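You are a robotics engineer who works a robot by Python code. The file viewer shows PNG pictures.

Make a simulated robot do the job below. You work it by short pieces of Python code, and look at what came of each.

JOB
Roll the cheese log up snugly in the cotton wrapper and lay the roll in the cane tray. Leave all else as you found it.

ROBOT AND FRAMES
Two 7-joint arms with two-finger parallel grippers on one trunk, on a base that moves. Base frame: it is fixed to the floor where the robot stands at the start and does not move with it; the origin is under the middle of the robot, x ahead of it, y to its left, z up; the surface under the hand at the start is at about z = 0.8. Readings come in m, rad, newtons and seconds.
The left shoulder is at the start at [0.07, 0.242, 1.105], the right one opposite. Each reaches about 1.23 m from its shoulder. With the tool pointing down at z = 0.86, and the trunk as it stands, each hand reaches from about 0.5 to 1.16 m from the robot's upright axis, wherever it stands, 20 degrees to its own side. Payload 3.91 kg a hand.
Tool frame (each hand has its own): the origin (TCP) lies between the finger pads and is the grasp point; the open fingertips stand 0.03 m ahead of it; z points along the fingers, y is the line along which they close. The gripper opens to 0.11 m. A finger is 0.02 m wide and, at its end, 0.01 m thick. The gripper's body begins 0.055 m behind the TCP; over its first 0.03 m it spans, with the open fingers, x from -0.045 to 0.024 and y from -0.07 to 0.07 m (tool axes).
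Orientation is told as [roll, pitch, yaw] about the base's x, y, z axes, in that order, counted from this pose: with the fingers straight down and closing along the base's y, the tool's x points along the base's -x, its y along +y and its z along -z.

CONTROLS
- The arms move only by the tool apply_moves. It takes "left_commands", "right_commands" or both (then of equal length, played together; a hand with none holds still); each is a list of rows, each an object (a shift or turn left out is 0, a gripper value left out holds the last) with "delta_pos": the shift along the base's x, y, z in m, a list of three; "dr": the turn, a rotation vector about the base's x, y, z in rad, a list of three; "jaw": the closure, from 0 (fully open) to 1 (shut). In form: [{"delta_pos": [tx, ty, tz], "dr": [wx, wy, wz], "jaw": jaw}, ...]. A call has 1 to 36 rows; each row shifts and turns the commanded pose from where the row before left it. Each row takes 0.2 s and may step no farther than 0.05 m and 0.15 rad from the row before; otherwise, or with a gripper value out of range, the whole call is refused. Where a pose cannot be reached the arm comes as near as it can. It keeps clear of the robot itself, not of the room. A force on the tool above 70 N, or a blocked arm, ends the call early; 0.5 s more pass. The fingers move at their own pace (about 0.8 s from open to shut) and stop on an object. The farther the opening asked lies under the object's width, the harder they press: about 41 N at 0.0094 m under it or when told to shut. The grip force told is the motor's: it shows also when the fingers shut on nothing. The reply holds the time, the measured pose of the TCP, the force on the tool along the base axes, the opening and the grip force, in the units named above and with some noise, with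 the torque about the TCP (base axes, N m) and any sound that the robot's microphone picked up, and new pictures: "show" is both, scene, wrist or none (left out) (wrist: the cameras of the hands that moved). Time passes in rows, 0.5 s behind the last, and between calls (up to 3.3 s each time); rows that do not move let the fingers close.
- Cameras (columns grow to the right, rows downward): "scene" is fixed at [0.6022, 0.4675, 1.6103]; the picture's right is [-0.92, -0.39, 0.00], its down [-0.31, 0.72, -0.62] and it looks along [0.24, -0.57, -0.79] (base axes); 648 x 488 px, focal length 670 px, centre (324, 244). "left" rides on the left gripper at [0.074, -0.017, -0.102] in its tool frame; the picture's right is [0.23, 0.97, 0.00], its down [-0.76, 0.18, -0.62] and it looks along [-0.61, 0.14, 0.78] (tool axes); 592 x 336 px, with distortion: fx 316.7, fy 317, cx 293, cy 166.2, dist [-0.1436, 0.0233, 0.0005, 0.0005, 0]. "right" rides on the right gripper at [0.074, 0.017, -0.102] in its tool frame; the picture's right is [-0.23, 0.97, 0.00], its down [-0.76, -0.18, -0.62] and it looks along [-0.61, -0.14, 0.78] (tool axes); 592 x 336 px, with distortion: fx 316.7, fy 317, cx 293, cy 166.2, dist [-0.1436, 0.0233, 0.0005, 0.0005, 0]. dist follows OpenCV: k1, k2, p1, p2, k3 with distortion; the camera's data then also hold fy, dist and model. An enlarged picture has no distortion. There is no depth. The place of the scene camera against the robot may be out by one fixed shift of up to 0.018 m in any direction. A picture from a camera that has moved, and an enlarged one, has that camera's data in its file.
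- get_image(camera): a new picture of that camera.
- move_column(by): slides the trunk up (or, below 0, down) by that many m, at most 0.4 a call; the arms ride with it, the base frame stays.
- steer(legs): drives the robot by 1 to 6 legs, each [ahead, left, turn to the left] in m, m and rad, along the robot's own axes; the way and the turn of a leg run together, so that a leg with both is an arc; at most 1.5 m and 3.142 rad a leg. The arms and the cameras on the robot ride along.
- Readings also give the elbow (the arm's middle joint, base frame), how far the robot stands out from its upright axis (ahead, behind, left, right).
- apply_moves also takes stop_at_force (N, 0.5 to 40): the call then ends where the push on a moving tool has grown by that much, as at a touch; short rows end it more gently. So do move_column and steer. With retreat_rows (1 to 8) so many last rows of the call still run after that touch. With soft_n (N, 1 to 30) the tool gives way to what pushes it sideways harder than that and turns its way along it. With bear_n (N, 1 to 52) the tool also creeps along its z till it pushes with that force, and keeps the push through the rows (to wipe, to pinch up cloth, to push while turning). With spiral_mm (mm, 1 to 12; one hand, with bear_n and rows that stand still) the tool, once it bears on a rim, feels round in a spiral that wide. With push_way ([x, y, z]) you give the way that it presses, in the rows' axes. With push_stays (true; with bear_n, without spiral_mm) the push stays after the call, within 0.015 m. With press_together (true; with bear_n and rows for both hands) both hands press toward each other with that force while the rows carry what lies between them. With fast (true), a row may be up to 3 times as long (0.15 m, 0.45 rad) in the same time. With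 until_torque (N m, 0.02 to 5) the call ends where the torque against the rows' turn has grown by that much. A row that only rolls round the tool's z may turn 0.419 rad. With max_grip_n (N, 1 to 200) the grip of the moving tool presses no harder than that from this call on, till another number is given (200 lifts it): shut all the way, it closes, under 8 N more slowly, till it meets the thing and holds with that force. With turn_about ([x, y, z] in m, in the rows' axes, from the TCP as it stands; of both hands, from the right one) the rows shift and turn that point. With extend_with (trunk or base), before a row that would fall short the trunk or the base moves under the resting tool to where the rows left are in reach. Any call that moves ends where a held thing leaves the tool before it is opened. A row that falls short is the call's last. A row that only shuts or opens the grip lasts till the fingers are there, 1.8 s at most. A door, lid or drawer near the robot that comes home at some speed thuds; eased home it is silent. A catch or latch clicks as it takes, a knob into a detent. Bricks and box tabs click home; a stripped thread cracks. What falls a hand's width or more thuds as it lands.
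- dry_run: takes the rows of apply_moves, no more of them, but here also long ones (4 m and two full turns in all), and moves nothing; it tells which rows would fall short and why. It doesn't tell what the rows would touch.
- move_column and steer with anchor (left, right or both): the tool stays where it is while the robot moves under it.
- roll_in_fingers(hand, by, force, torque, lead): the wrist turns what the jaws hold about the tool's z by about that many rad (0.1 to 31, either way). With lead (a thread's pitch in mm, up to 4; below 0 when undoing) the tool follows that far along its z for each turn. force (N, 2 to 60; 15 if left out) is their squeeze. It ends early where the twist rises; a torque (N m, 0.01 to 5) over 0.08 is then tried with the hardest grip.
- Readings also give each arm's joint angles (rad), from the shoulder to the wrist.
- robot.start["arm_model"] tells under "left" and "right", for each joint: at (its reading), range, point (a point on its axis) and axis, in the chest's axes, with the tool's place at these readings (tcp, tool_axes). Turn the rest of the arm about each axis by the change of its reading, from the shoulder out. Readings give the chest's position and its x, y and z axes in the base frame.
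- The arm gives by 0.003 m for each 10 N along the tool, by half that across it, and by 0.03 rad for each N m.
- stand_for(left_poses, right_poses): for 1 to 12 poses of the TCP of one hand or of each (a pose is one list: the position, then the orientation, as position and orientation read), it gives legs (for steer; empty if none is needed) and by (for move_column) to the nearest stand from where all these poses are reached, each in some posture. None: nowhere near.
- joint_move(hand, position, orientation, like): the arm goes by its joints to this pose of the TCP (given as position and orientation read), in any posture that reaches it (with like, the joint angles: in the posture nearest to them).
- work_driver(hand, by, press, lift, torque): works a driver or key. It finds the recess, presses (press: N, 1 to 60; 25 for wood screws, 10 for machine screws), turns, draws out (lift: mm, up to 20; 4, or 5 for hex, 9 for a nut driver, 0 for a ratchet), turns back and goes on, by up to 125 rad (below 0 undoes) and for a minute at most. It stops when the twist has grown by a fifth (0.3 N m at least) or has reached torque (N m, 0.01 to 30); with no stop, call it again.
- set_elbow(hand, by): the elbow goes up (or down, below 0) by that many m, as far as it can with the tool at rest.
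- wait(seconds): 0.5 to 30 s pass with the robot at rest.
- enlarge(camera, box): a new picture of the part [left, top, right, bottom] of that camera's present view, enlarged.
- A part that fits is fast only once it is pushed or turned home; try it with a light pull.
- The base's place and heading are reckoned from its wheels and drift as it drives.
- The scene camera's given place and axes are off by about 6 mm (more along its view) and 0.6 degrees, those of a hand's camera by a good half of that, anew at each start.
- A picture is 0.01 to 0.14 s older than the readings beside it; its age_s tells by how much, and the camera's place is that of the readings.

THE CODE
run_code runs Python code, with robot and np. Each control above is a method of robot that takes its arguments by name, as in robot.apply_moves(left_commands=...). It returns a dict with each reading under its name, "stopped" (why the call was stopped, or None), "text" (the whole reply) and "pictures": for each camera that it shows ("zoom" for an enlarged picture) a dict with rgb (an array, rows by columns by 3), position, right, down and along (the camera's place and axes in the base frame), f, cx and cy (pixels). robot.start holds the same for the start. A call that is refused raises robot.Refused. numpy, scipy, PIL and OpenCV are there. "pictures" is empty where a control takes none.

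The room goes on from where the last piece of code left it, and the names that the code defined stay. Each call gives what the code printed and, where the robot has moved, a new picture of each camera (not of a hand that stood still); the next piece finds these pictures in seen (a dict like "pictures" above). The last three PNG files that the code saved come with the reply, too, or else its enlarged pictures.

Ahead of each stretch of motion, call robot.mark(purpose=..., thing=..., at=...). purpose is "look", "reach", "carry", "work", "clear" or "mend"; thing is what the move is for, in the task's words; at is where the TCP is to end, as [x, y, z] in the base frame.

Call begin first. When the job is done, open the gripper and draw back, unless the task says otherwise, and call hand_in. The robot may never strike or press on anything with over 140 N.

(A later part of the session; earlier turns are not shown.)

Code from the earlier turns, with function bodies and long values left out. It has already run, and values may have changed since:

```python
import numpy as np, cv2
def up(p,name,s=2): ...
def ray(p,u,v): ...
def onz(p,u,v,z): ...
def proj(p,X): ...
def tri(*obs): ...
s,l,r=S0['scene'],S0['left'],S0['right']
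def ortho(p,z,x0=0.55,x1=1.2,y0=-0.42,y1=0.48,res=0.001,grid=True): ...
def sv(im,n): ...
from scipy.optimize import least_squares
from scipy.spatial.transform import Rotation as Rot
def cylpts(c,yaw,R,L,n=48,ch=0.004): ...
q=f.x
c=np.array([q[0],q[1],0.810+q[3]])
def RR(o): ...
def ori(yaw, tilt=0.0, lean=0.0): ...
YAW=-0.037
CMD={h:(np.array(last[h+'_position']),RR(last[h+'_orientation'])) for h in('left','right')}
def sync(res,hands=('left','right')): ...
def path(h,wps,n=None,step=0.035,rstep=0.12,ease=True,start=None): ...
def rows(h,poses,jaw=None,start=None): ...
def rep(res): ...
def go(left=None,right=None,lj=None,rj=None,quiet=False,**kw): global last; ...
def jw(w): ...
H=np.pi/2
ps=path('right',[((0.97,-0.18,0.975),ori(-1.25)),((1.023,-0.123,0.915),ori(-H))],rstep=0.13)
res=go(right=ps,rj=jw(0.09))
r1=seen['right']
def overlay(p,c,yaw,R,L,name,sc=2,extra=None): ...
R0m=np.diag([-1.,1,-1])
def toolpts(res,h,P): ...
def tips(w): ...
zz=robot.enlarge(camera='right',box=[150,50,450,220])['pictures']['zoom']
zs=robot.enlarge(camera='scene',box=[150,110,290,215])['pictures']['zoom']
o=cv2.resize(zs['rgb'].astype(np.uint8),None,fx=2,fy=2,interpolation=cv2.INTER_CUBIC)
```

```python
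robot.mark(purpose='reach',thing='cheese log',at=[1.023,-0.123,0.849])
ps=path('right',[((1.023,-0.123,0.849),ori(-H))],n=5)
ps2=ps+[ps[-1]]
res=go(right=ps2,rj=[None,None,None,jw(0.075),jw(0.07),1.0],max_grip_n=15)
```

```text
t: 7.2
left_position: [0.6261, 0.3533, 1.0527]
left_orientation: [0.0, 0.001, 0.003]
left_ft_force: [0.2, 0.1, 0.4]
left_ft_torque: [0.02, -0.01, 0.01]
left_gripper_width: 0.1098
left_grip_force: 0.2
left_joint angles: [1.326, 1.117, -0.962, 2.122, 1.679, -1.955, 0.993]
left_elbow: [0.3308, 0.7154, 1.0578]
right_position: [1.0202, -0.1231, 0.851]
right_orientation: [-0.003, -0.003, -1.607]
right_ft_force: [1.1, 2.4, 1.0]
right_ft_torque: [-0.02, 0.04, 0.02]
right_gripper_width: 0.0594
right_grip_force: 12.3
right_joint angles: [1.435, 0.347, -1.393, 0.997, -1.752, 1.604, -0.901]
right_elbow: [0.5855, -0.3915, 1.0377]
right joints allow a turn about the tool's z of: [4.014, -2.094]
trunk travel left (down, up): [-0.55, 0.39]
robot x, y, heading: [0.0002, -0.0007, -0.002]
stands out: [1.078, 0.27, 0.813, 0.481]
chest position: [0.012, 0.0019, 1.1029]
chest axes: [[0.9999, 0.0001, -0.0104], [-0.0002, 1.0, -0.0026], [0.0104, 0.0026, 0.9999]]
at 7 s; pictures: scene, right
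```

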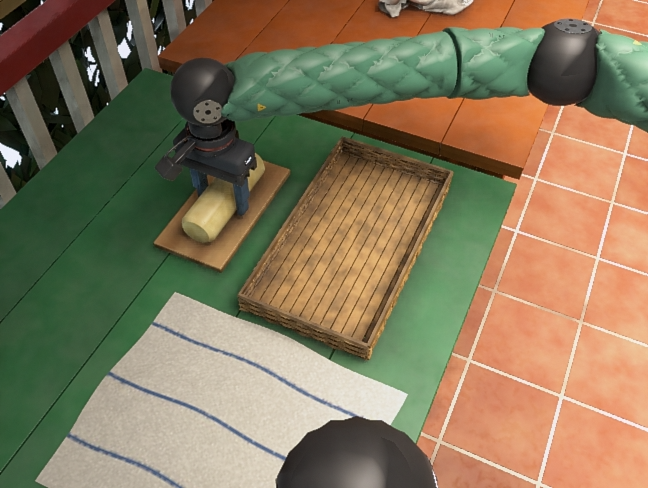

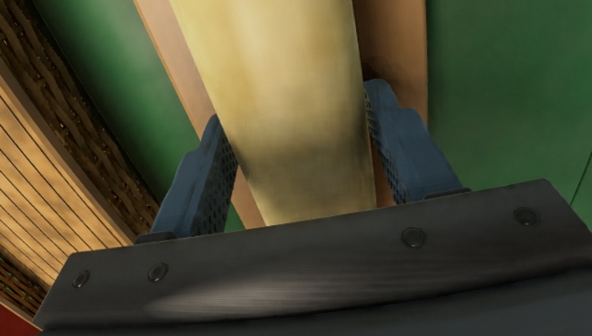

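```python
robot.mark(purpose='carry',thing='cheese log',at=[0.868,0.2,0.841])
ps=path('right',[((1.022,-0.118,0.885),None),((0.99,-0.05,0.912),None),((0.90,0.13,0.912),None),((0.870,0.195,0.885),None),((0.869,0.2,0.853),None)],step=0.03)
res=go(right=ps)
```

```text
t: 11.1
left_position: [0.6261, 0.3533, 1.0527]
left_orientation: [0.0, 0.001, 0.001]
left_ft_force: [0.6, 0.2, 0.6]
left_ft_torque: [0.03, -0.02, 0.01]
left_gripper_width: 0.1098
left_grip_force: 0.0
left_joint angles: [1.325, 1.115, -0.963, 2.124, 1.676, -1.953, 0.997]
left_elbow: [0.3341, 0.7161, 1.0596]
right_position: [0.8678, 0.199, 0.8541]
right_orientation: [0.003, 0.0, -1.607]
right_ft_force: [-0.5, 0.2, -3.8]
right_ft_torque: [-0.01, 0.0, -0.05]
right_gripper_width: 0.0594
right_grip_force: 12.2
right_joint angles: [1.415, 0.059, -1.422, 1.197, -1.777, 1.634, -0.414]
right_elbow: [0.6069, -0.2398, 1.0251]
right joints allow a turn about the tool's z of: [3.491, -2.443]
trunk travel left (down, up): [-0.55, 0.39]
robot x, y, heading: [0.0002, -0.0007, -0.002]
stands out: [0.924, 0.27, 0.814, 0.319]
chest position: [0.0109, 0.0055, 1.1043]
chest axes: [[0.9999, 0.0001, -0.0106], [-0.0001, 1.0, -0.0044], [0.0106, 0.0044, 0.9999]]
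at 11 s; pictures: scene, right
```

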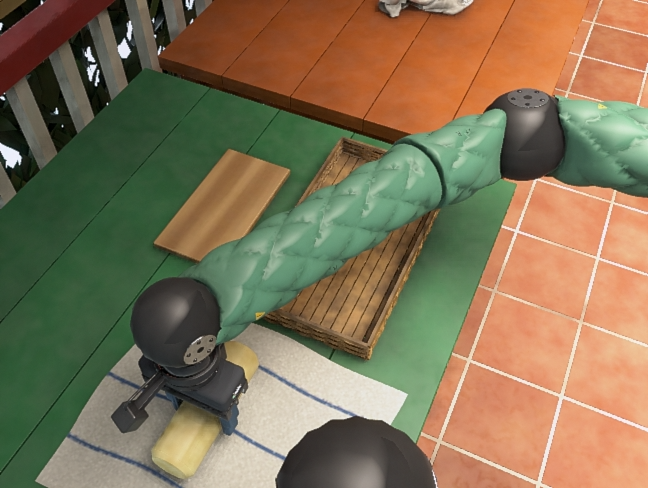

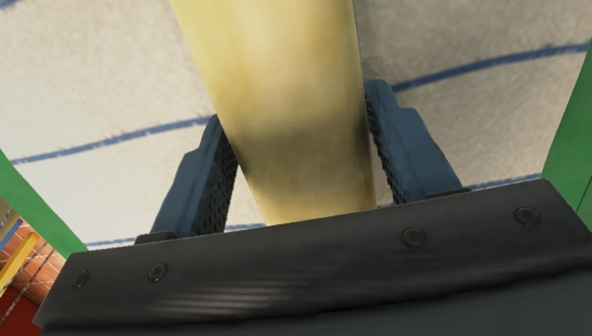

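```python
r2=seen['right'];s2=seen['scene']
ps=path('right',[((0.869,0.2,0.835),None)],n=6,ease=False)
res=go(right=ps,stop_at_force=3.5)
sv(ortho(r2,0.801,0.6,1.1,0.0,0.4,0.0006),'a.png')
```

```text
t: 12.9
left_position: [0.6263, 0.3531, 1.0525]
left_orientation: [0.0, 0.001, 0.001]
left_ft_force: [0.0, 0.3, 0.8]
left_ft_torque: [0.02, -0.01, 0.01]
left_gripper_width: 0.1098
left_grip_force: 0.0
left_joint angles: [1.325, 1.115, -0.963, 2.124, 1.676, -1.953, 0.995]
left_elbow: [0.3341, 0.7161, 1.0596]
right_position: [0.8677, 0.1998, 0.8389]
right_orientation: [0.001, -0.002, -1.607]
right_ft_force: [-0.8, -0.9, -2.4]
right_ft_torque: [0.03, 0.05, 0.01]
right_gripper_width: 0.0594
right_grip_force: 11.8
right_joint angles: [1.401, 0.058, -1.431, 1.192, -1.784, 1.62, -0.417]
right_elbow: [0.6054, -0.234, 1.0203]
right joints allow a turn about the tool's z of: [3.491, -2.443]
trunk travel left (down, up): [-0.55, 0.39]
robot x, y, heading: [0.0002, -0.0007, -0.002]
stands out: [0.924, 0.27, 0.814, 0.319]
chest position: [0.0106, 0.0054, 1.1042]
chest axes: [[0.9999, -0.0001, -0.0104], [0.0, 1.0, -0.0043], [0.0104, 0.0043, 0.9999]]
stopped in row 6 (right hand): the force on the tool changed by as much as was asked; the commanded pose now lies on the row's line, as far along as the tool got
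at 13 s; pictures: scene, right, a.png
```

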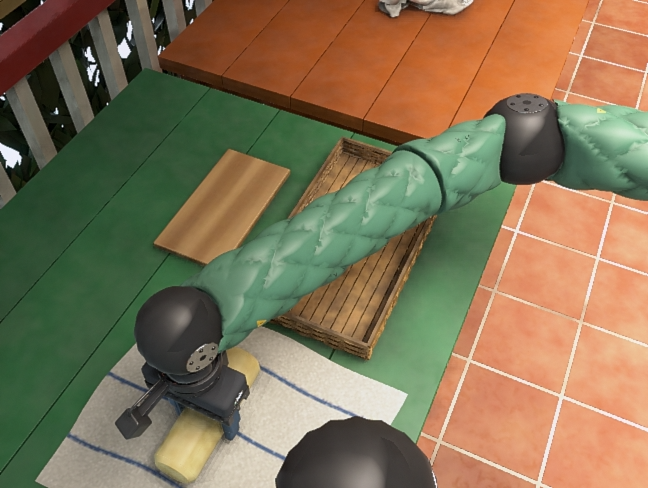

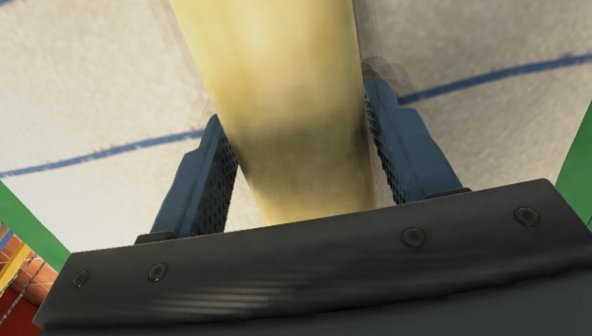

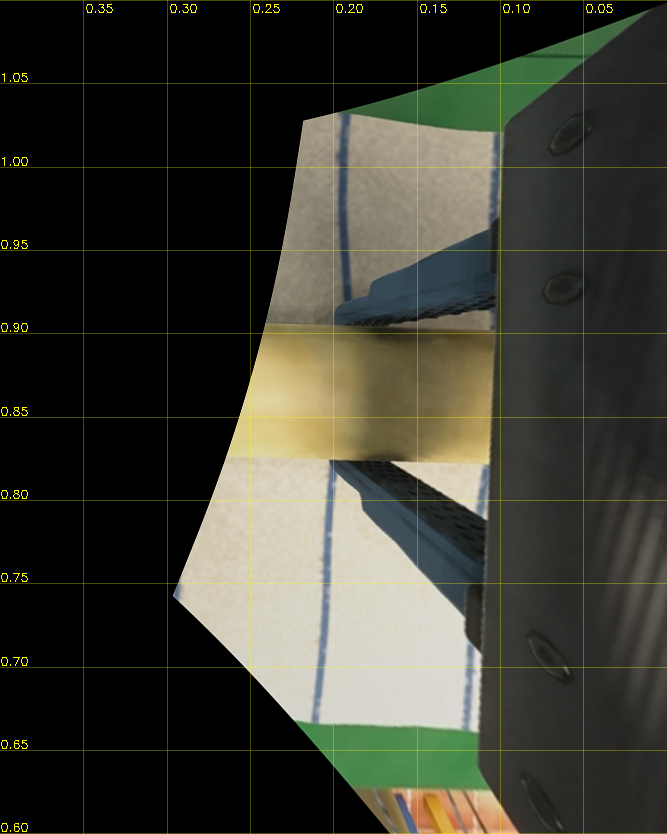

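```python
robot.mark(purpose='reach',thing='far edge of the cotton wrapper',at=[0.993,0.105,0.855])
p0=CMD['right'][0].copy();Rr=ori(-H)
CMD['right']=(p0,CMD['right'][1])
a=[(p0+[0,0,-0.0005],Rr)]*2
b=path('right',[((0.868,0.198,0.895),Rr),((0.90,0.15,0.918),Rr),((0.975,0.108,0.90),Rr),((0.991,0.105,0.855),Rr)],n=16,start=a[-1])
Rp=a+b
Lp=path('left',[((0.72,0.35,1.02),ori(-0.6)),((0.87,0.32,0.95),ori(-1.35)),((0.98,0.293,0.90),ori(-H)),((1.001,0.29,0.855),ori(-H))],n=18)
for (p,_),(q_,_) in zip(Rp,Lp): print(p,q_)
rj=[jw(0.085)]*9+[jw(0.04)]*9
lj=[None]*6+[jw(0.04)]*12
print(robot.dry_run(left_commands=rows('left',Lp,lj),right_commands=rows('right',Rp,rj))['text'])
print(max(np.linalg.norm(x['delta_pos']) for x in rows('left',Lp)),max(np.linalg.norm(x['dr']) for x in rows('left',Lp)))
res=go(left=Lp,right=Rp,lj=lj,rj=rj)
```

```text
[0.8677 0.1998 0.8384] [0.6323 0.3511 1.0516]
[0.8677 0.1998 0.8384] [0.6449 0.351  1.0477]
[0.8677 0.1998 0.8474] [0.6618 0.3509 1.042 ]
[0.8677 0.1995 0.8643] [0.6797 0.3507 1.0356]
[0.8678 0.1989 0.8822] [0.6986 0.3504 1.0284]
[0.868  0.198  0.8949] [0.7184 0.35   1.0206]
[0.8721 0.1902 0.9044] [0.7394 0.3487 1.0119]
[0.8818 0.174  0.9124] [0.7616 0.3453 1.0019]
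[0.8939 0.1568 0.9173] [0.7851 0.3404 0.9907]
[0.906  0.1448 0.9178] [0.8097 0.3345 0.9788]
[0.9216 0.1339 0.9161] [0.8355 0.3281 0.9663]
[0.9393 0.1236 0.913 ] [0.8623 0.3217 0.9536]
[0.9564 0.1151 0.9085] [0.8923 0.3147 0.9412]
[0.9702 0.1094 0.903 ] [0.9275 0.3055 0.929 ]
[0.979  0.1071 0.8954] [0.9605 0.2971 0.9146]
[0.9858 0.1057 0.8797] [0.9839 0.2924 0.8951]
[0.9897 0.1051 0.8635] [0.9964 0.2904 0.8697]
[0.991 0.105 0.855] [1.001 0.29  0.855]
every row is in reach
0.038314554523714225 0.12091845256850084
t: 17.8
left_position: [0.9992, 0.289, 0.856]
left_orientation: [-0.002, 0.001, -1.605]
left_ft_force: [-0.4, -0.5, 0.4]
left_ft_torque: [-0.01, 0.02, -0.01]
left_gripper_width: 0.0398
left_grip_force: 0.0
left_joint angles: [1.381, 0.571, -1.293, 1.127, 1.342, -1.648, -1.08]
left_elbow: [0.5402, 0.5026, 1.0259]
right_position: [0.9908, 0.1045, 0.8564]
right_orientation: [-0.003, 0.001, -1.607]
right_ft_force: [0.3, -0.6, 0.3]
right_ft_torque: [-0.04, 0.01, 0.0]
right_gripper_width: 0.0401
right_grip_force: 0.0
right_joint angles: [1.456, 0.058, -1.421, 0.883, -1.754, 1.599, -0.719]
right_elbow: [0.6118, -0.236, 1.0461]
left joints allow a turn about the tool's z of: [1.745, -4.189]
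right joints allow a turn about the tool's z of: [3.84, -2.269]
trunk travel left (down, up): [-0.55, 0.39]
robot x, y, heading: [0.0002, -0.0007, -0.002]
stands out: [1.057, 0.27, 0.6, 0.325]
chest position: [0.0146, 0.0042, 1.1042]
chest axes: [[0.9999, -0.0001, -0.0127], [0.0, 1.0, -0.0026], [0.0127, 0.0026, 0.9999]]
at 18 s; pictures: scene, right, left
```

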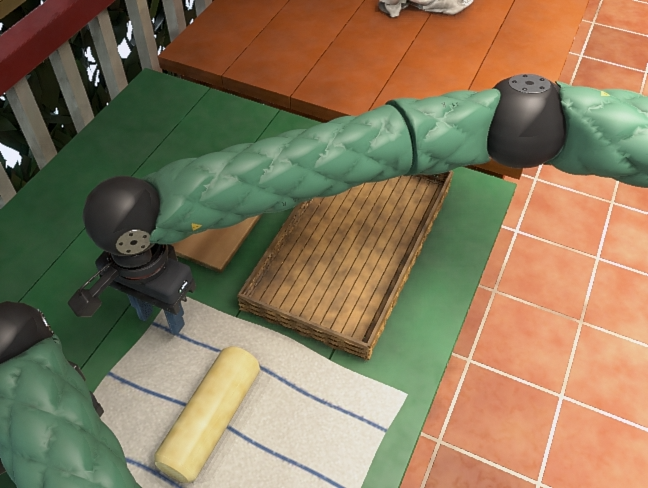

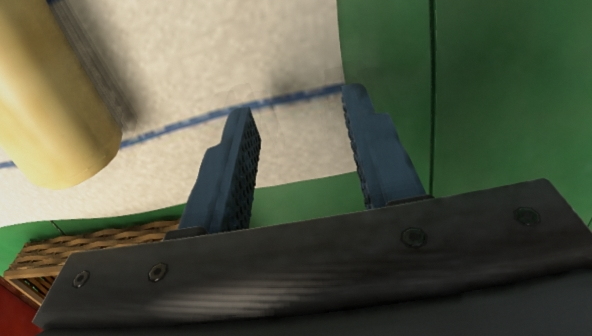

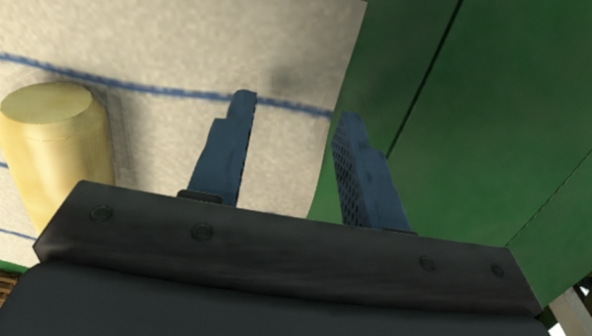

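```python
r3=seen['right'];l3=seen['left'];s3=seen['scene'];res3=res
outs=[]
for h in('right','left'):
    zz=robot.enlarge(camera=h,box=[200,60,420,185])['pictures']['zoom']
    o=cv2.resize(zz['rgb'].astype(np.uint8),None,fx=2,fy=2,interpolation=cv2.INTER_CUBIC)
    pp=proj(zz,toolpts(res,h,tips(0.04)));print(h,pp*2+1)
    for u,v in pp: cv2.circle(o,(int(2*u+1),int(2*v+1)),3,(255,0,0),-1)
    globals()['zz_'+h]=zz
    sv(o,h+'.png')
sv(np.hstack([ortho(l3,0.801,0.82,1.08,0.2,0.4,0.0004),ortho(r3,0.801,0.82,1.08,0.0,0.2,0.0004)]),'a.png')
```

```text
right [[692.2595 197.4898]
 [253.105  290.2855]
 [725.2951 388.8294]
 [318.3447 467.7074]]
left [[732.6652 280.9106]
 [295.3627 187.5903]
 [668.4    458.0494]
 [263.0779 378.6416]]
at 18 s; pictures: right.png, left.png, a.png
```

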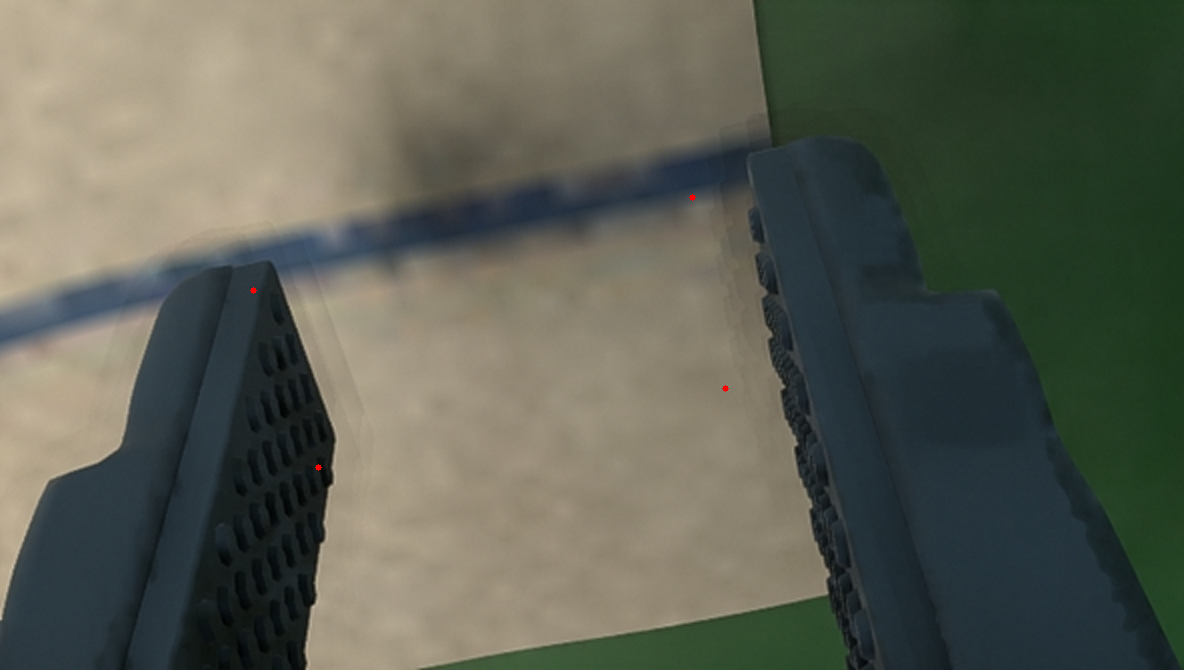

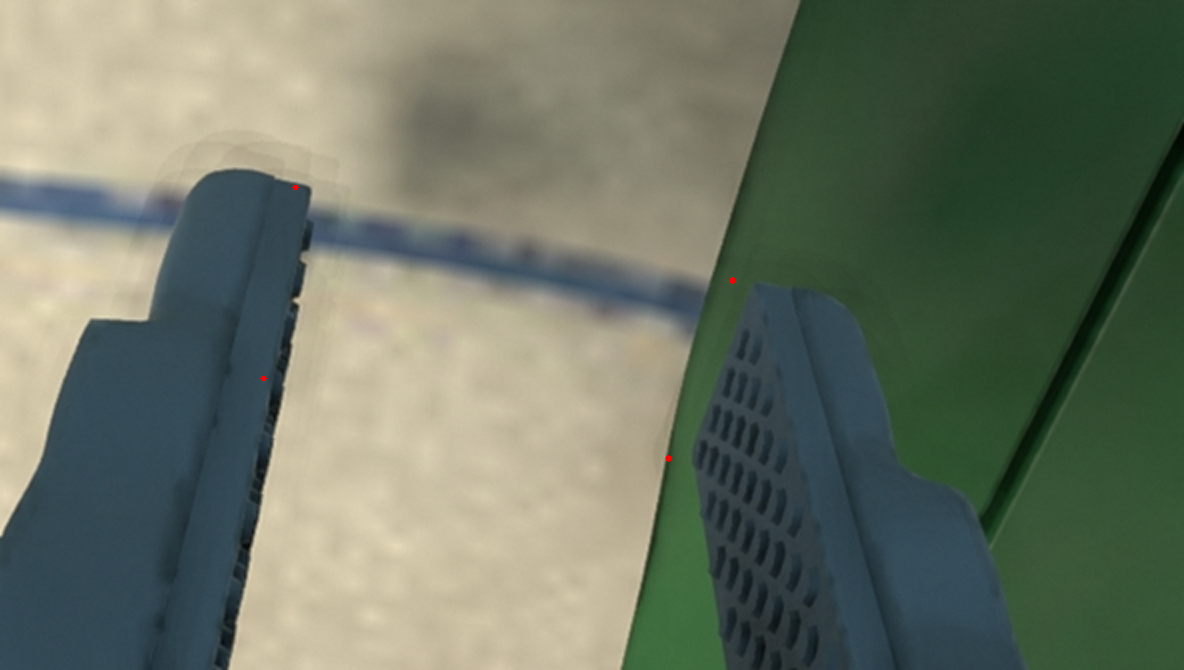

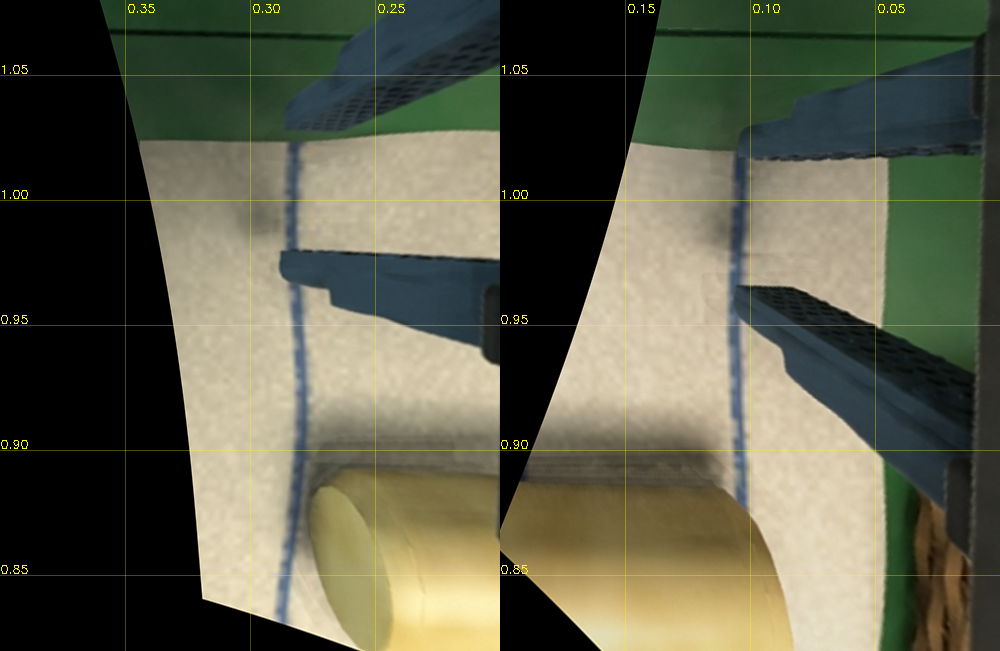

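```python
def fixp(p,k):
    p=dict(p);B=np.stack([p['right'],p['down'],p['along']],1)
    p['position']=np.array(p['position'])+B@k[:3]
    B2=B@Rot.from_rotvec(k[3:]).as_matrix()
    p['right'],p['down'],p['along']=B2.T
    return p
def fitcam(obs,sig=(0.003,0.003,0.006,0.006,0.006,0.006)):
    def f(k):
        e=[]
        for p,X,uv,w in obs: e+=list((proj(fixp(p,k),X)[0]-uv)*w)
        return np.r_[e,k/np.array(sig)]
    o=least_squares(f,np.zeros(6),x_scale=0.003);print(o.x,o.fun);return o.x
zzr0=None
T=toolpts(res3,'right',tips(0.041))
T9=toolpts(dict(right_position=[1.021,-0.1229,0.9156],right_orientation=[-0.003,-0.005,-1.607]),'right',tips(0.091))
T11=toolpts(robot.start,'right',tips(0.111))
h2=lambda u,v:(np.array([u,v])-1)/2
obs=[(zz_right,T[0],h2(749,154),.5),(zz_right,T[1],h2(273,261),.5),(zz_right,T[3],h2(336,440),.5),
     (r1,T9[0],h2(795,150),1),(r1,T9[1],h2(399,237),1),(r1,T9[3],h2(429,299),1),(r,T11[0],h2(841,143),1),(r,T11[1],h2(361,247),1),(r,T11[3],h2(393,308),1)]
KR=fitcam(obs)
T=toolpts(res3,'left',tips(0.041));T11=toolpts(robot.start,'left',tips(0.111))
obs=[(zz_left,T[0],h2(757,282),.5),(zz_left,T[1],h2(311,187),.5),(zz_left,T[2],h2(692,458),.5),(l,T11[0],h2(818,253),1),(l,T11[1],h2(363,155),1),(l,T11[2],h2(788,312),1)]
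KL=fitcam(obs)
FR=lambda p:fixp(p,KR);FL=lambda p:fixp(p,KL)
print('edge right',onz(FR(zz_right),*h2(770,135),0.801),onz(FR(zz_right),*h2(752,0),0.801))
print('edge left',onz(FL(zz_left),*h2(704,305),0.801),onz(FL(zz_left),*h2(750,150),0.801))
print('scene',onz(s,152,324,0.801),onz(s,68,435,0.801))
overlay(FR(r3),[0.867,0.2,0.8295],YAW,0.0295,0.167,'a.png');overlay(FL(l3),[0.867,0.2,0.8295],YAW,0.0295,0.167,'b.png');overlay(s3,[0.869,0.2,0.8295],YAW,0.0295,0.167,'c.png')
```

```text
[-0.0031  0.001   0.0063 -0.0034 -0.0024 -0.0003] [-0.1243  1.6915  0.7588  0.1557  1.609   2.0378 -1.3713 -1.4216 -1.3419
 -2.728  -0.5232  0.1129 -0.0873 -0.5074 -0.2543 -1.3729  0.6255  1.0231
 -1.0197  0.336   1.0456 -0.566  -0.406  -0.042 ]
[-0.0019 -0.0003 -0.0009 -0.0012  0.0027  0.0002] [-1.179   0.863  -0.8512  0.8591 -1.3396  0.7505  1.9569 -1.9191  1.7954
 -1.2604  0.6534 -0.0632 -0.6192 -0.1083 -0.1519 -0.1955  0.4497  0.0359]
edge right [1.0148 0.1037 0.801 ] [1.0154 0.1173 0.801 ]
edge left [1.0225 0.2825 0.801 ] [1.0222 0.3008 0.801 ]
scene [1.0181 0.1061 0.801 ] [1.0281 0.2865 0.801 ]
at 18 s; pictures: a.png, b.png, c.png
```

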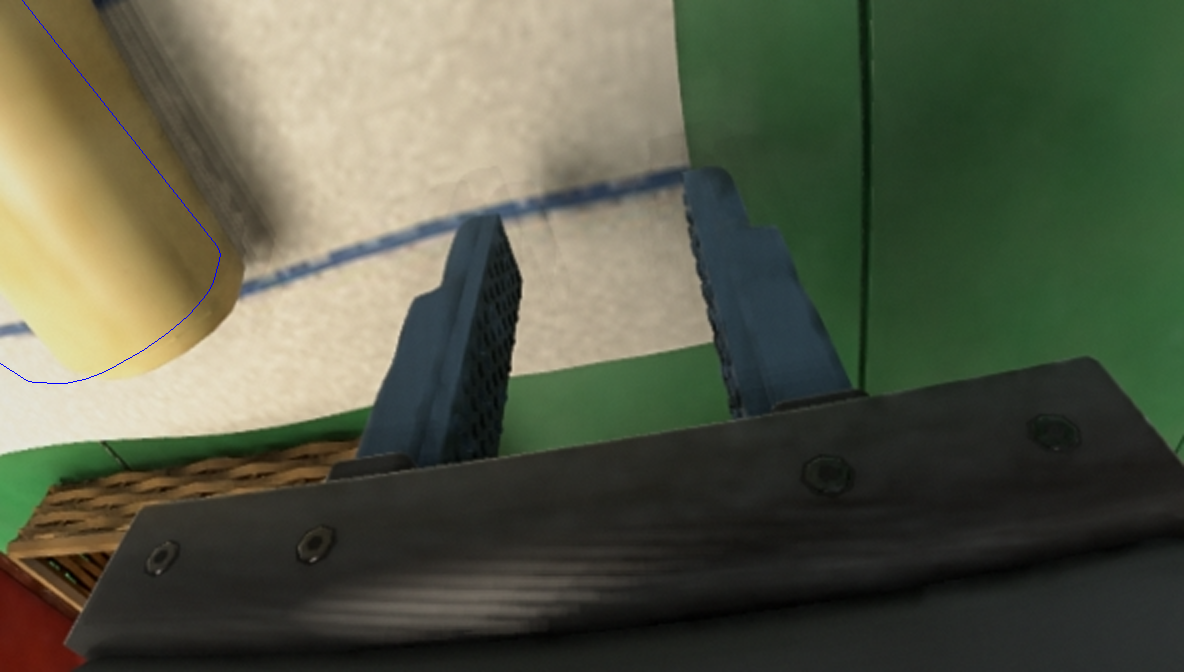

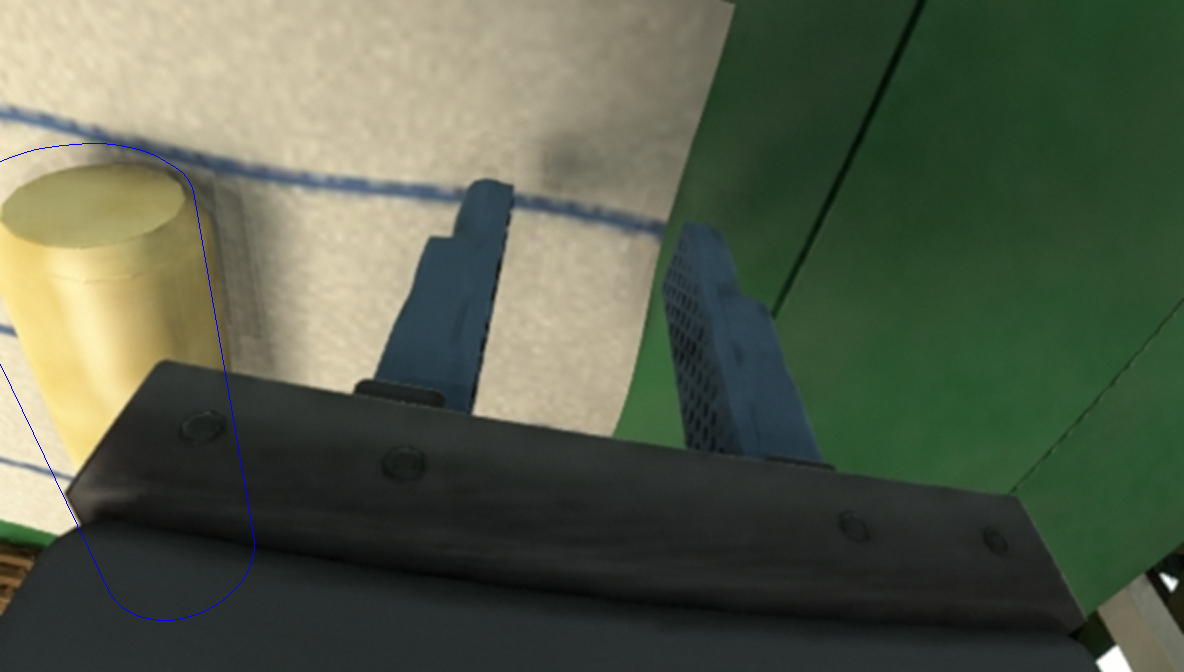

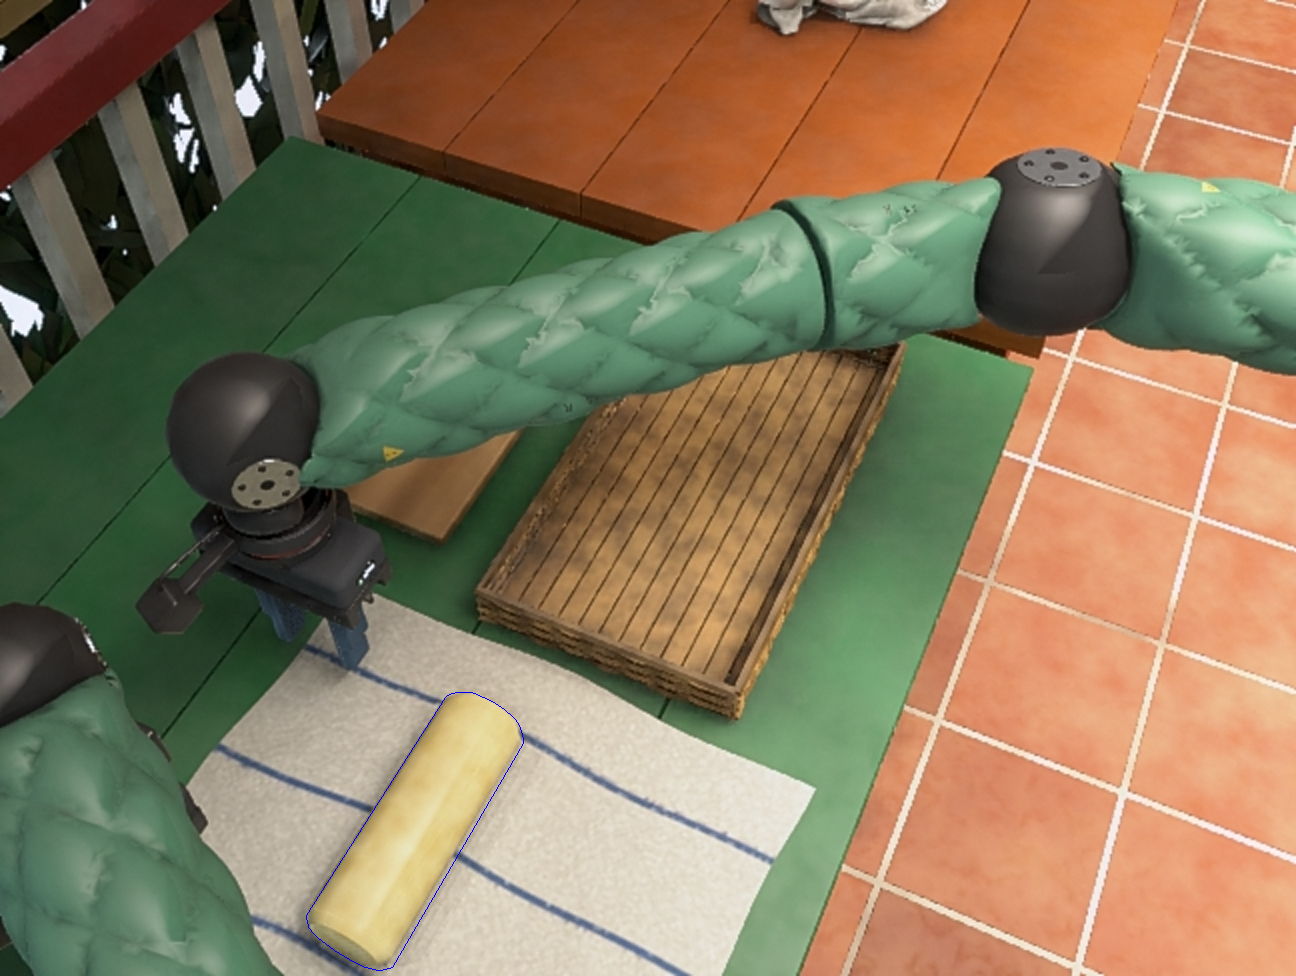

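```python
robot.mark(purpose='reach',thing='far edge of the cotton wrapper',at=[0.989,0.103,0.827])
Rp=path('right',[((0.989,0.103,0.838),None),((0.989,0.103,0.818),None)],n=8,ease=False)
Lp=path('left',[((0.998,0.292,0.838),None),((0.998,0.292,0.818),None)],n=8,ease=False)
res=go(left=Lp,right=Rp,stop_at_force=3.0)
```

```text
t: 19.8
left_position: [0.9963, 0.292, 0.8324]
left_orientation: [-0.001, -0.001, -1.605]
left_ft_force: [-1.5, -0.6, 1.6]
left_ft_torque: [0.01, -0.02, -0.04]
left_gripper_width: 0.0398
left_grip_force: 0.0
left_joint angles: [1.351, 0.578, -1.292, 1.136, 1.328, -1.625, -1.08]
left_elbow: [0.5337, 0.511, 1.0119]
right_position: [0.9877, 0.1019, 0.8319]
right_orientation: [-0.003, 0.001, -1.607]
right_ft_force: [0.5, -0.9, 1.3]
right_ft_torque: [0.0, -0.02, 0.02]
right_gripper_width: 0.0401
right_grip_force: 0.0
right_joint angles: [1.433, 0.061, -1.433, 0.888, -1.763, 1.574, -0.719]
right_elbow: [0.6084, -0.2383, 1.0344]
left joints allow a turn about the tool's z of: [1.92, -4.189]
right joints allow a turn about the tool's z of: [3.84, -2.269]
trunk travel left (down, up): [-0.55, 0.39]
robot x, y, heading: [0.0002, -0.0007, -0.002]
stands out: [1.052, 0.27, 0.603, 0.327]
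chest position: [0.0143, 0.0042, 1.1041]
chest axes: [[0.9999, 0.0, -0.0124], [0.0, 1.0, -0.0026], [0.0124, 0.0026, 0.9999]]
stopped in row 7 (left hand): the force on the tool changed by as much as was asked; the commanded pose now lies on the row's line, as far along as the tool got
at 20 s; pictures: scene, right, left
```

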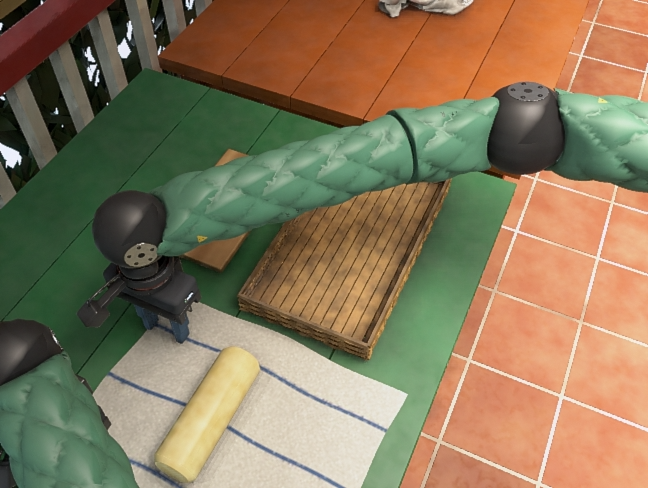

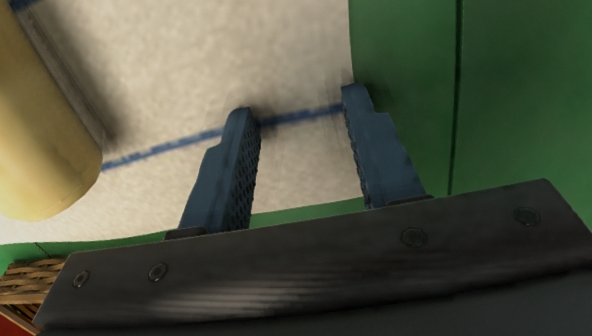

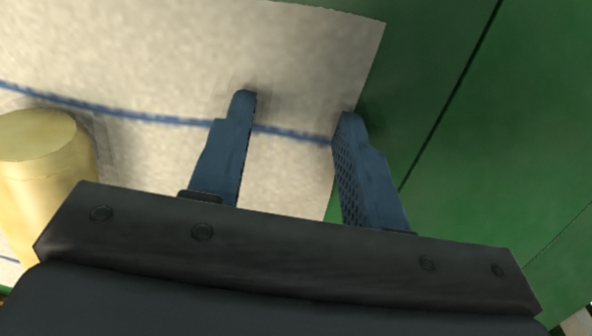

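```python
robot.mark(purpose='work',thing='pinch the edge of the cotton wrapper',at=[0.971,0.103,0.831])
dx=np.array([np.cos(YAW),np.sin(YAW),0])
ws=[0.04,0.04,0.032,0.024,0.016,0.008,0.0,0.0]
sh=[0,0,0.0035,0.007,0.0105,0.014,0.017,0.017]
Rp=[(CMD['right'][0]-dx*a,CMD['right'][1]) for a in sh];Lp=[(CMD['left'][0]-dx*a,CMD['left'][1]) for a in sh]
J=[None,None]+[jw(w) for w in ws[2:]]
res=go(left=Lp,right=Rp,lj=J,rj=J,bear_n=3.0,max_grip_n=25)
sync(res)
```

```text
t: 21.8
left_position: [0.9785, 0.292, 0.8304]
left_orientation: [0.003, -0.001, -1.605]
left_ft_force: [1.4, -0.1, 2.9]
left_ft_torque: [0.0, -0.02, 0.0]
left_gripper_width: 0.0016
left_grip_force: 41.0
left_joint angles: [1.337, 0.611, -1.283, 1.203, 1.328, -1.627, -1.049]
left_elbow: [0.5267, 0.5212, 1.0065]
right_position: [0.9714, 0.1032, 0.8316]
right_orientation: [0.001, -0.003, -1.606]
right_ft_force: [-0.3, 0.3, 2.5]
right_ft_torque: [-0.02, 0.03, -0.03]
right_gripper_width: 0.0022
right_grip_force: 14.9
right_joint angles: [1.428, 0.093, -1.438, 0.969, -1.768, 1.578, -0.67]
right_elbow: [0.6062, -0.2544, 1.0362]
left joints allow a turn about the tool's z of: [1.92, -4.189]
right joints allow a turn about the tool's z of: [3.665, -2.269]
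trunk travel left (down, up): [-0.55, 0.39]
robot x, y, heading: [0.0002, -0.0007, -0.002]
stands out: [1.035, 0.27, 0.619, 0.343]
chest position: [0.0131, 0.0028, 1.104]
chest axes: [[0.9999, 0.0, -0.0119], [0.0, 1.0, -0.0025], [0.0119, 0.0025, 0.9999]]
at 22 s; pictures: scene, right, left
```

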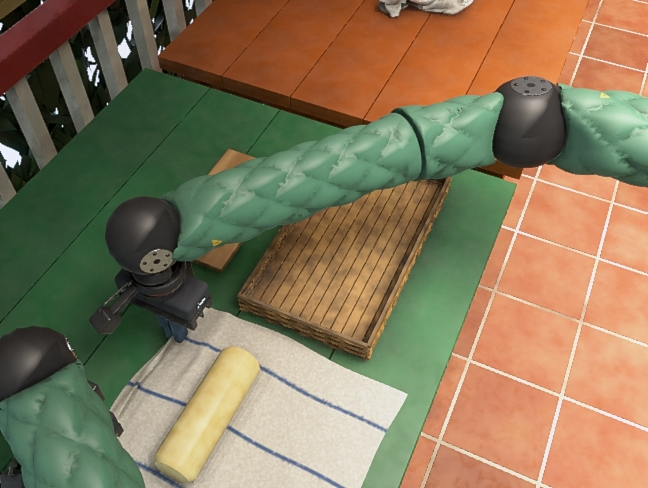

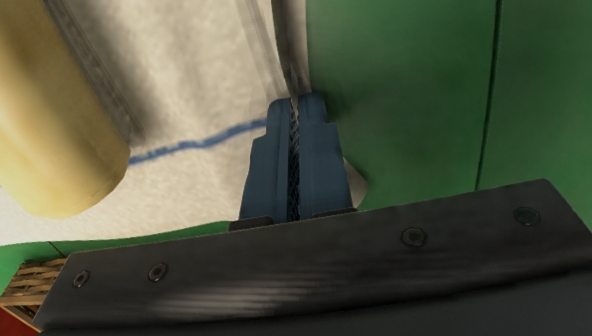

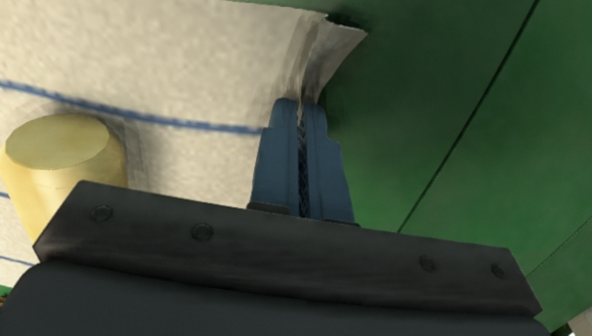

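```python
r4=seen['right'];l4=seen['left'];s4=seen['scene']
a=robot.enlarge(camera='right',box=[190,0,420,200])['pictures']['zoom'];b=robot.enlarge(camera='left',box=[190,0,420,200])['pictures']['zoom']
cz=robot.enlarge(camera='scene',box=[90,290,310,488])['pictures']['zoom']
sv(np.hstack([a['rgb'],b['rgb']]).astype(np.uint8),'a.png');sv(cv2.resize(cz['rgb'].astype(np.uint8),None,fx=2,fy=2,interpolation=cv2.INTER_CUBIC),'b.png')
# silhouette points of the log
OB=[(FR(r3),[h2(108,12),h2(170,130),h2(215,210),h2(243,265),h2(236,305),h2(190,348),h2(130,376),h2(70,375),h2(30,335)]),
    (FL(l3),[h2(2,212),h2(50,176),h2(130,163),h2(190,180),h2(214,230),h2(230,350),h2(15,320),h2(75,465)])]
def dist_h(p,P,pts):
    h=cv2.convexHull(proj(p,P).astype(np.float32));return [cv2.pointPolygonTest(h,(float(u),float(v)),True) for u,v in pts]
def f(q):
    P=cylpts(np.array([q[0],q[1],0.802+q[3]]),q[2],q[3],q[4],ch=0.003)
    return np.r_[sum([dist_h(p,P,pts) for p,pts in OB],[])]
o=least_squares(f,[0.87,0.2,-0.037,0.028,0.165],diff_step=1e-3,x_scale=[.01,.01,.05,.005,.01]);print(o.x,o.fun)
```

```text
[0.8775 0.1965 0.0037 0.0276 0.1636] [-12.4544  -1.144    5.3472   6.5575  -1.0812  -2.9565  -1.6682  -1.7509
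   3.6856   1.4726  -1.869   -1.93    -0.9672   1.9954   6.118    1.1874
  -3.6823]
at 22 s; pictures: a.png, b.png
```

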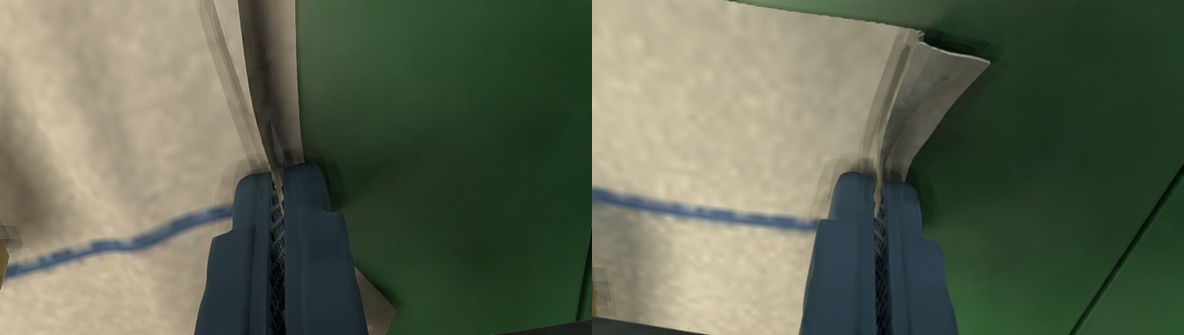

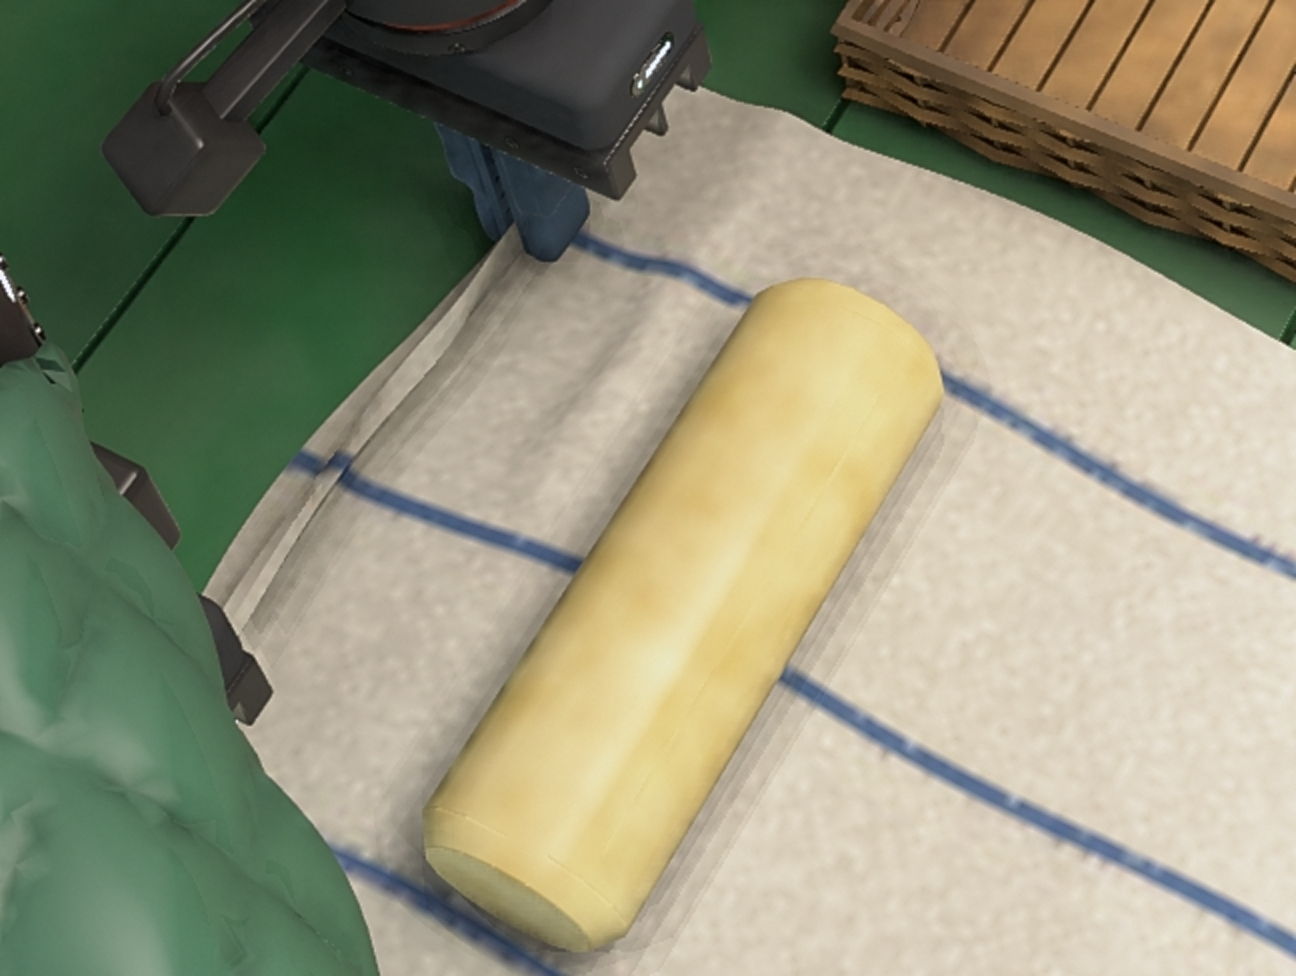

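```python
def raydist(p,u,v,c,yaw):
    o,d=ray(p,u,v);a=np.array([-np.sin(yaw),np.cos(yaw),0]);n=np.cross(d,a);n/=np.linalg.norm(n);return abs((c-o)@n)
OB=[(FR(r3),[h2(108,12),h2(170,130),h2(215,210),h2(30,335)]),(FL(l3),[h2(214,230),h2(230,350),h2(15,320),h2(75,465)])]
def f(q,OB): return [raydist(p,u,v,np.array([q[0],0.2,q[1]]),q[2])-q[3] for p,pts in OB for u,v in pts]
o=least_squares(f,[0.87,0.83,-0.037,0.028],args=(OB,),x_scale=.01);print(o.x,o.fun)
OS=[(cz,[h2(748,303),h2(583,566),h2(440,785),h2(935,420),h2(780,680),h2(635,915)])]
o=least_squares(lambda q:f([q[0],0.802+q[2],q[1],q[2]],OS),[0.87,-0.037,0.028],x_scale=.01);print(o.x,o.fun)
XC,ZC,RC=0.870,0.831,0.030
def tip2tcp(tip,R): return np.array(tip)-0.03*R.apply([0,0,-1])
def fold(h,y):
    base=np.array([XC-np.tan(YAW)*(y-0.2),y,ZC]);out=[]
    spec=[(8,.104,0,0),(20,.103,0,-.05),(35,.102,0,-.13),(50,.102,0,-.22),(66,.102,0,-.32),(82,.103,0,-.42),(98,.104,0,-.52),(114,.105,0.001,-.62),(130,.105,0.003,-.71),(143,.105,0.007,-.79),(155,.105,0.011,-.86),(166,.105,0.015,-.92),(176,.105,0.018,-.97),(184,.105,0.019,-1.0)]
    for th,ell,s_,tilt in spec:
        t=np.radians(th);rem=ell+s_-RC*t
        a=-s_+RC*np.sin(t)+rem*np.cos(t);b=-RC*np.cos(t)+rem*np.sin(t)
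        R=ori(-H,tilt);out.append((tip2tcp(base+dx*a+[0,0,b],R),R))
    return out
Rp=fold('right',0.107);Lp=fold('left',0.296)
print(CMD['right'][0],CMD['left'][0])
for (p,R),(p2,_) in zip(Rp,Lp): print(p,p+0.03*R.apply([0,0,-1]),p2)
print(robot.dry_run(left_commands=rows('left',Lp),right_commands=rows('right',Rp))['text'])
```

```text
[ 0.8674  0.8201 -0.0471  0.0284] [ 0.0006  0.0002 -0.0001  0.0008 -0.0004 -0.0003 -0.0003 -0.0005]
[ 0.8702 -0.045   0.0285] [ 0.0008 -0.0005 -0.0003  0.0004  0.0003 -0.0007]
[0.9714 0.1032 0.8316] [0.9785 0.292  0.8304]
[0.9695 0.1032 0.8452] [0.9695 0.1032 0.8152] [0.9765 0.2922 0.8452]
[0.9622 0.1035 0.8644] [0.9637 0.1034 0.8345] [0.9692 0.2925 0.8644]
[0.9484 0.104  0.8842] [0.9522 0.1038 0.8544] [0.9554 0.293  0.8842]
[0.9317 0.1046 0.8991] [0.9382 0.1043 0.8698] [0.9387 0.2936 0.8991]
[0.9119 0.1053 0.9089] [0.9214 0.105  0.8804] [0.9189 0.2943 0.9089]
[0.8924 0.106  0.9137] [0.9046 0.1056 0.8863] [0.8994 0.295  0.9137]
[0.874  0.1067 0.9134] [0.8889 0.1062 0.8873] [0.881  0.2957 0.9134]
[0.8567 0.1074 0.9099] [0.8741 0.1067 0.8855] [0.8637 0.2964 0.9099]
[0.8413 0.1079 0.9036] [0.8609 0.1072 0.8809] [0.8483 0.2969 0.9036]
[0.8267 0.1085 0.8984] [0.848  0.1077 0.8773] [0.8337 0.2975 0.8984]
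[0.814  0.1089 0.8925] [0.8367 0.1081 0.8729] [0.821  0.2979 0.8925]
[0.8029 0.1094 0.8863] [0.8267 0.1085 0.8681] [0.8099 0.2984 0.8863]
[0.7952 0.1096 0.88  ] [0.8199 0.1087 0.8631] [0.8022 0.2986 0.88  ]
[0.7927 0.1097 0.8752] [0.8179 0.1088 0.859 ] [0.7997 0.2987 0.8752]
every row is in reach
at 22 s; pictures: scene
```

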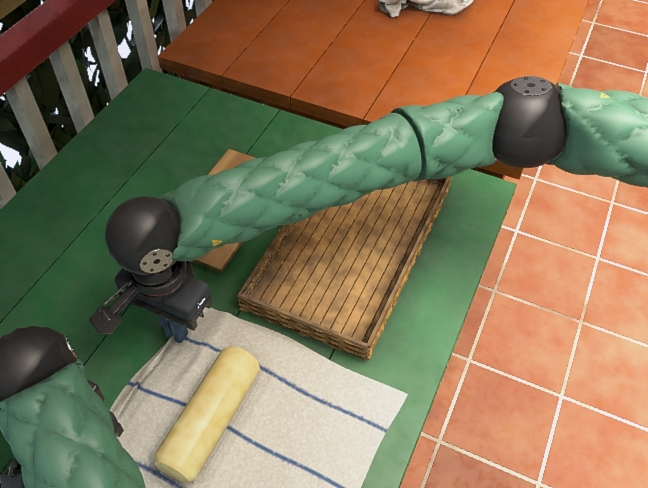

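```python
robot.mark(purpose='work',thing='fold the cotton wrapper over the cheese log',at=[float(x) for x in Rp[-1][0]])
res=go(left=Lp,right=Rp)
```

```text
t: 25.1
left_position: [0.8018, 0.3001, 0.8761]
left_orientation: [0.998, -0.001, -1.61]
left_ft_force: [-0.2, -0.3, 0.6]
left_ft_torque: [0.0, -0.01, -0.03]
left_gripper_width: 0.0022
left_grip_force: 25.2
left_joint angles: [1.065, 1.075, -1.215, 2.114, 0.428, -1.084, -0.4]
left_elbow: [0.3265, 0.7017, 0.9759]
right_position: [0.7922, 0.1099, 0.874]
right_orientation: [0.995, 0.007, -1.605]
right_ft_force: [-0.2, 0.6, -0.4]
right_ft_torque: [0.01, 0.01, -0.01]
right_gripper_width: 0.0022
right_grip_force: 25.4
right_joint angles: [1.477, 0.332, -1.702, 1.895, -2.714, 1.536, 0.136]
right_elbow: [0.5892, -0.382, 1.0491]
left joints allow a turn about the tool's z of: [3.316, -4.887]
right joints allow a turn about the tool's z of: [2.967, -3.84]
trunk travel left (down, up): [-0.55, 0.39]
robot x, y, heading: [0.0002, -0.0007, -0.002]
stands out: [0.832, 0.27, 0.795, 0.454]
chest position: [0.0093, 0.0034, 1.104]
chest axes: [[1.0, -0.0001, -0.0097], [0.0, 1.0, -0.0032], [0.0097, 0.0032, 0.9999]]
at 25 s; pictures: scene, right, left
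```

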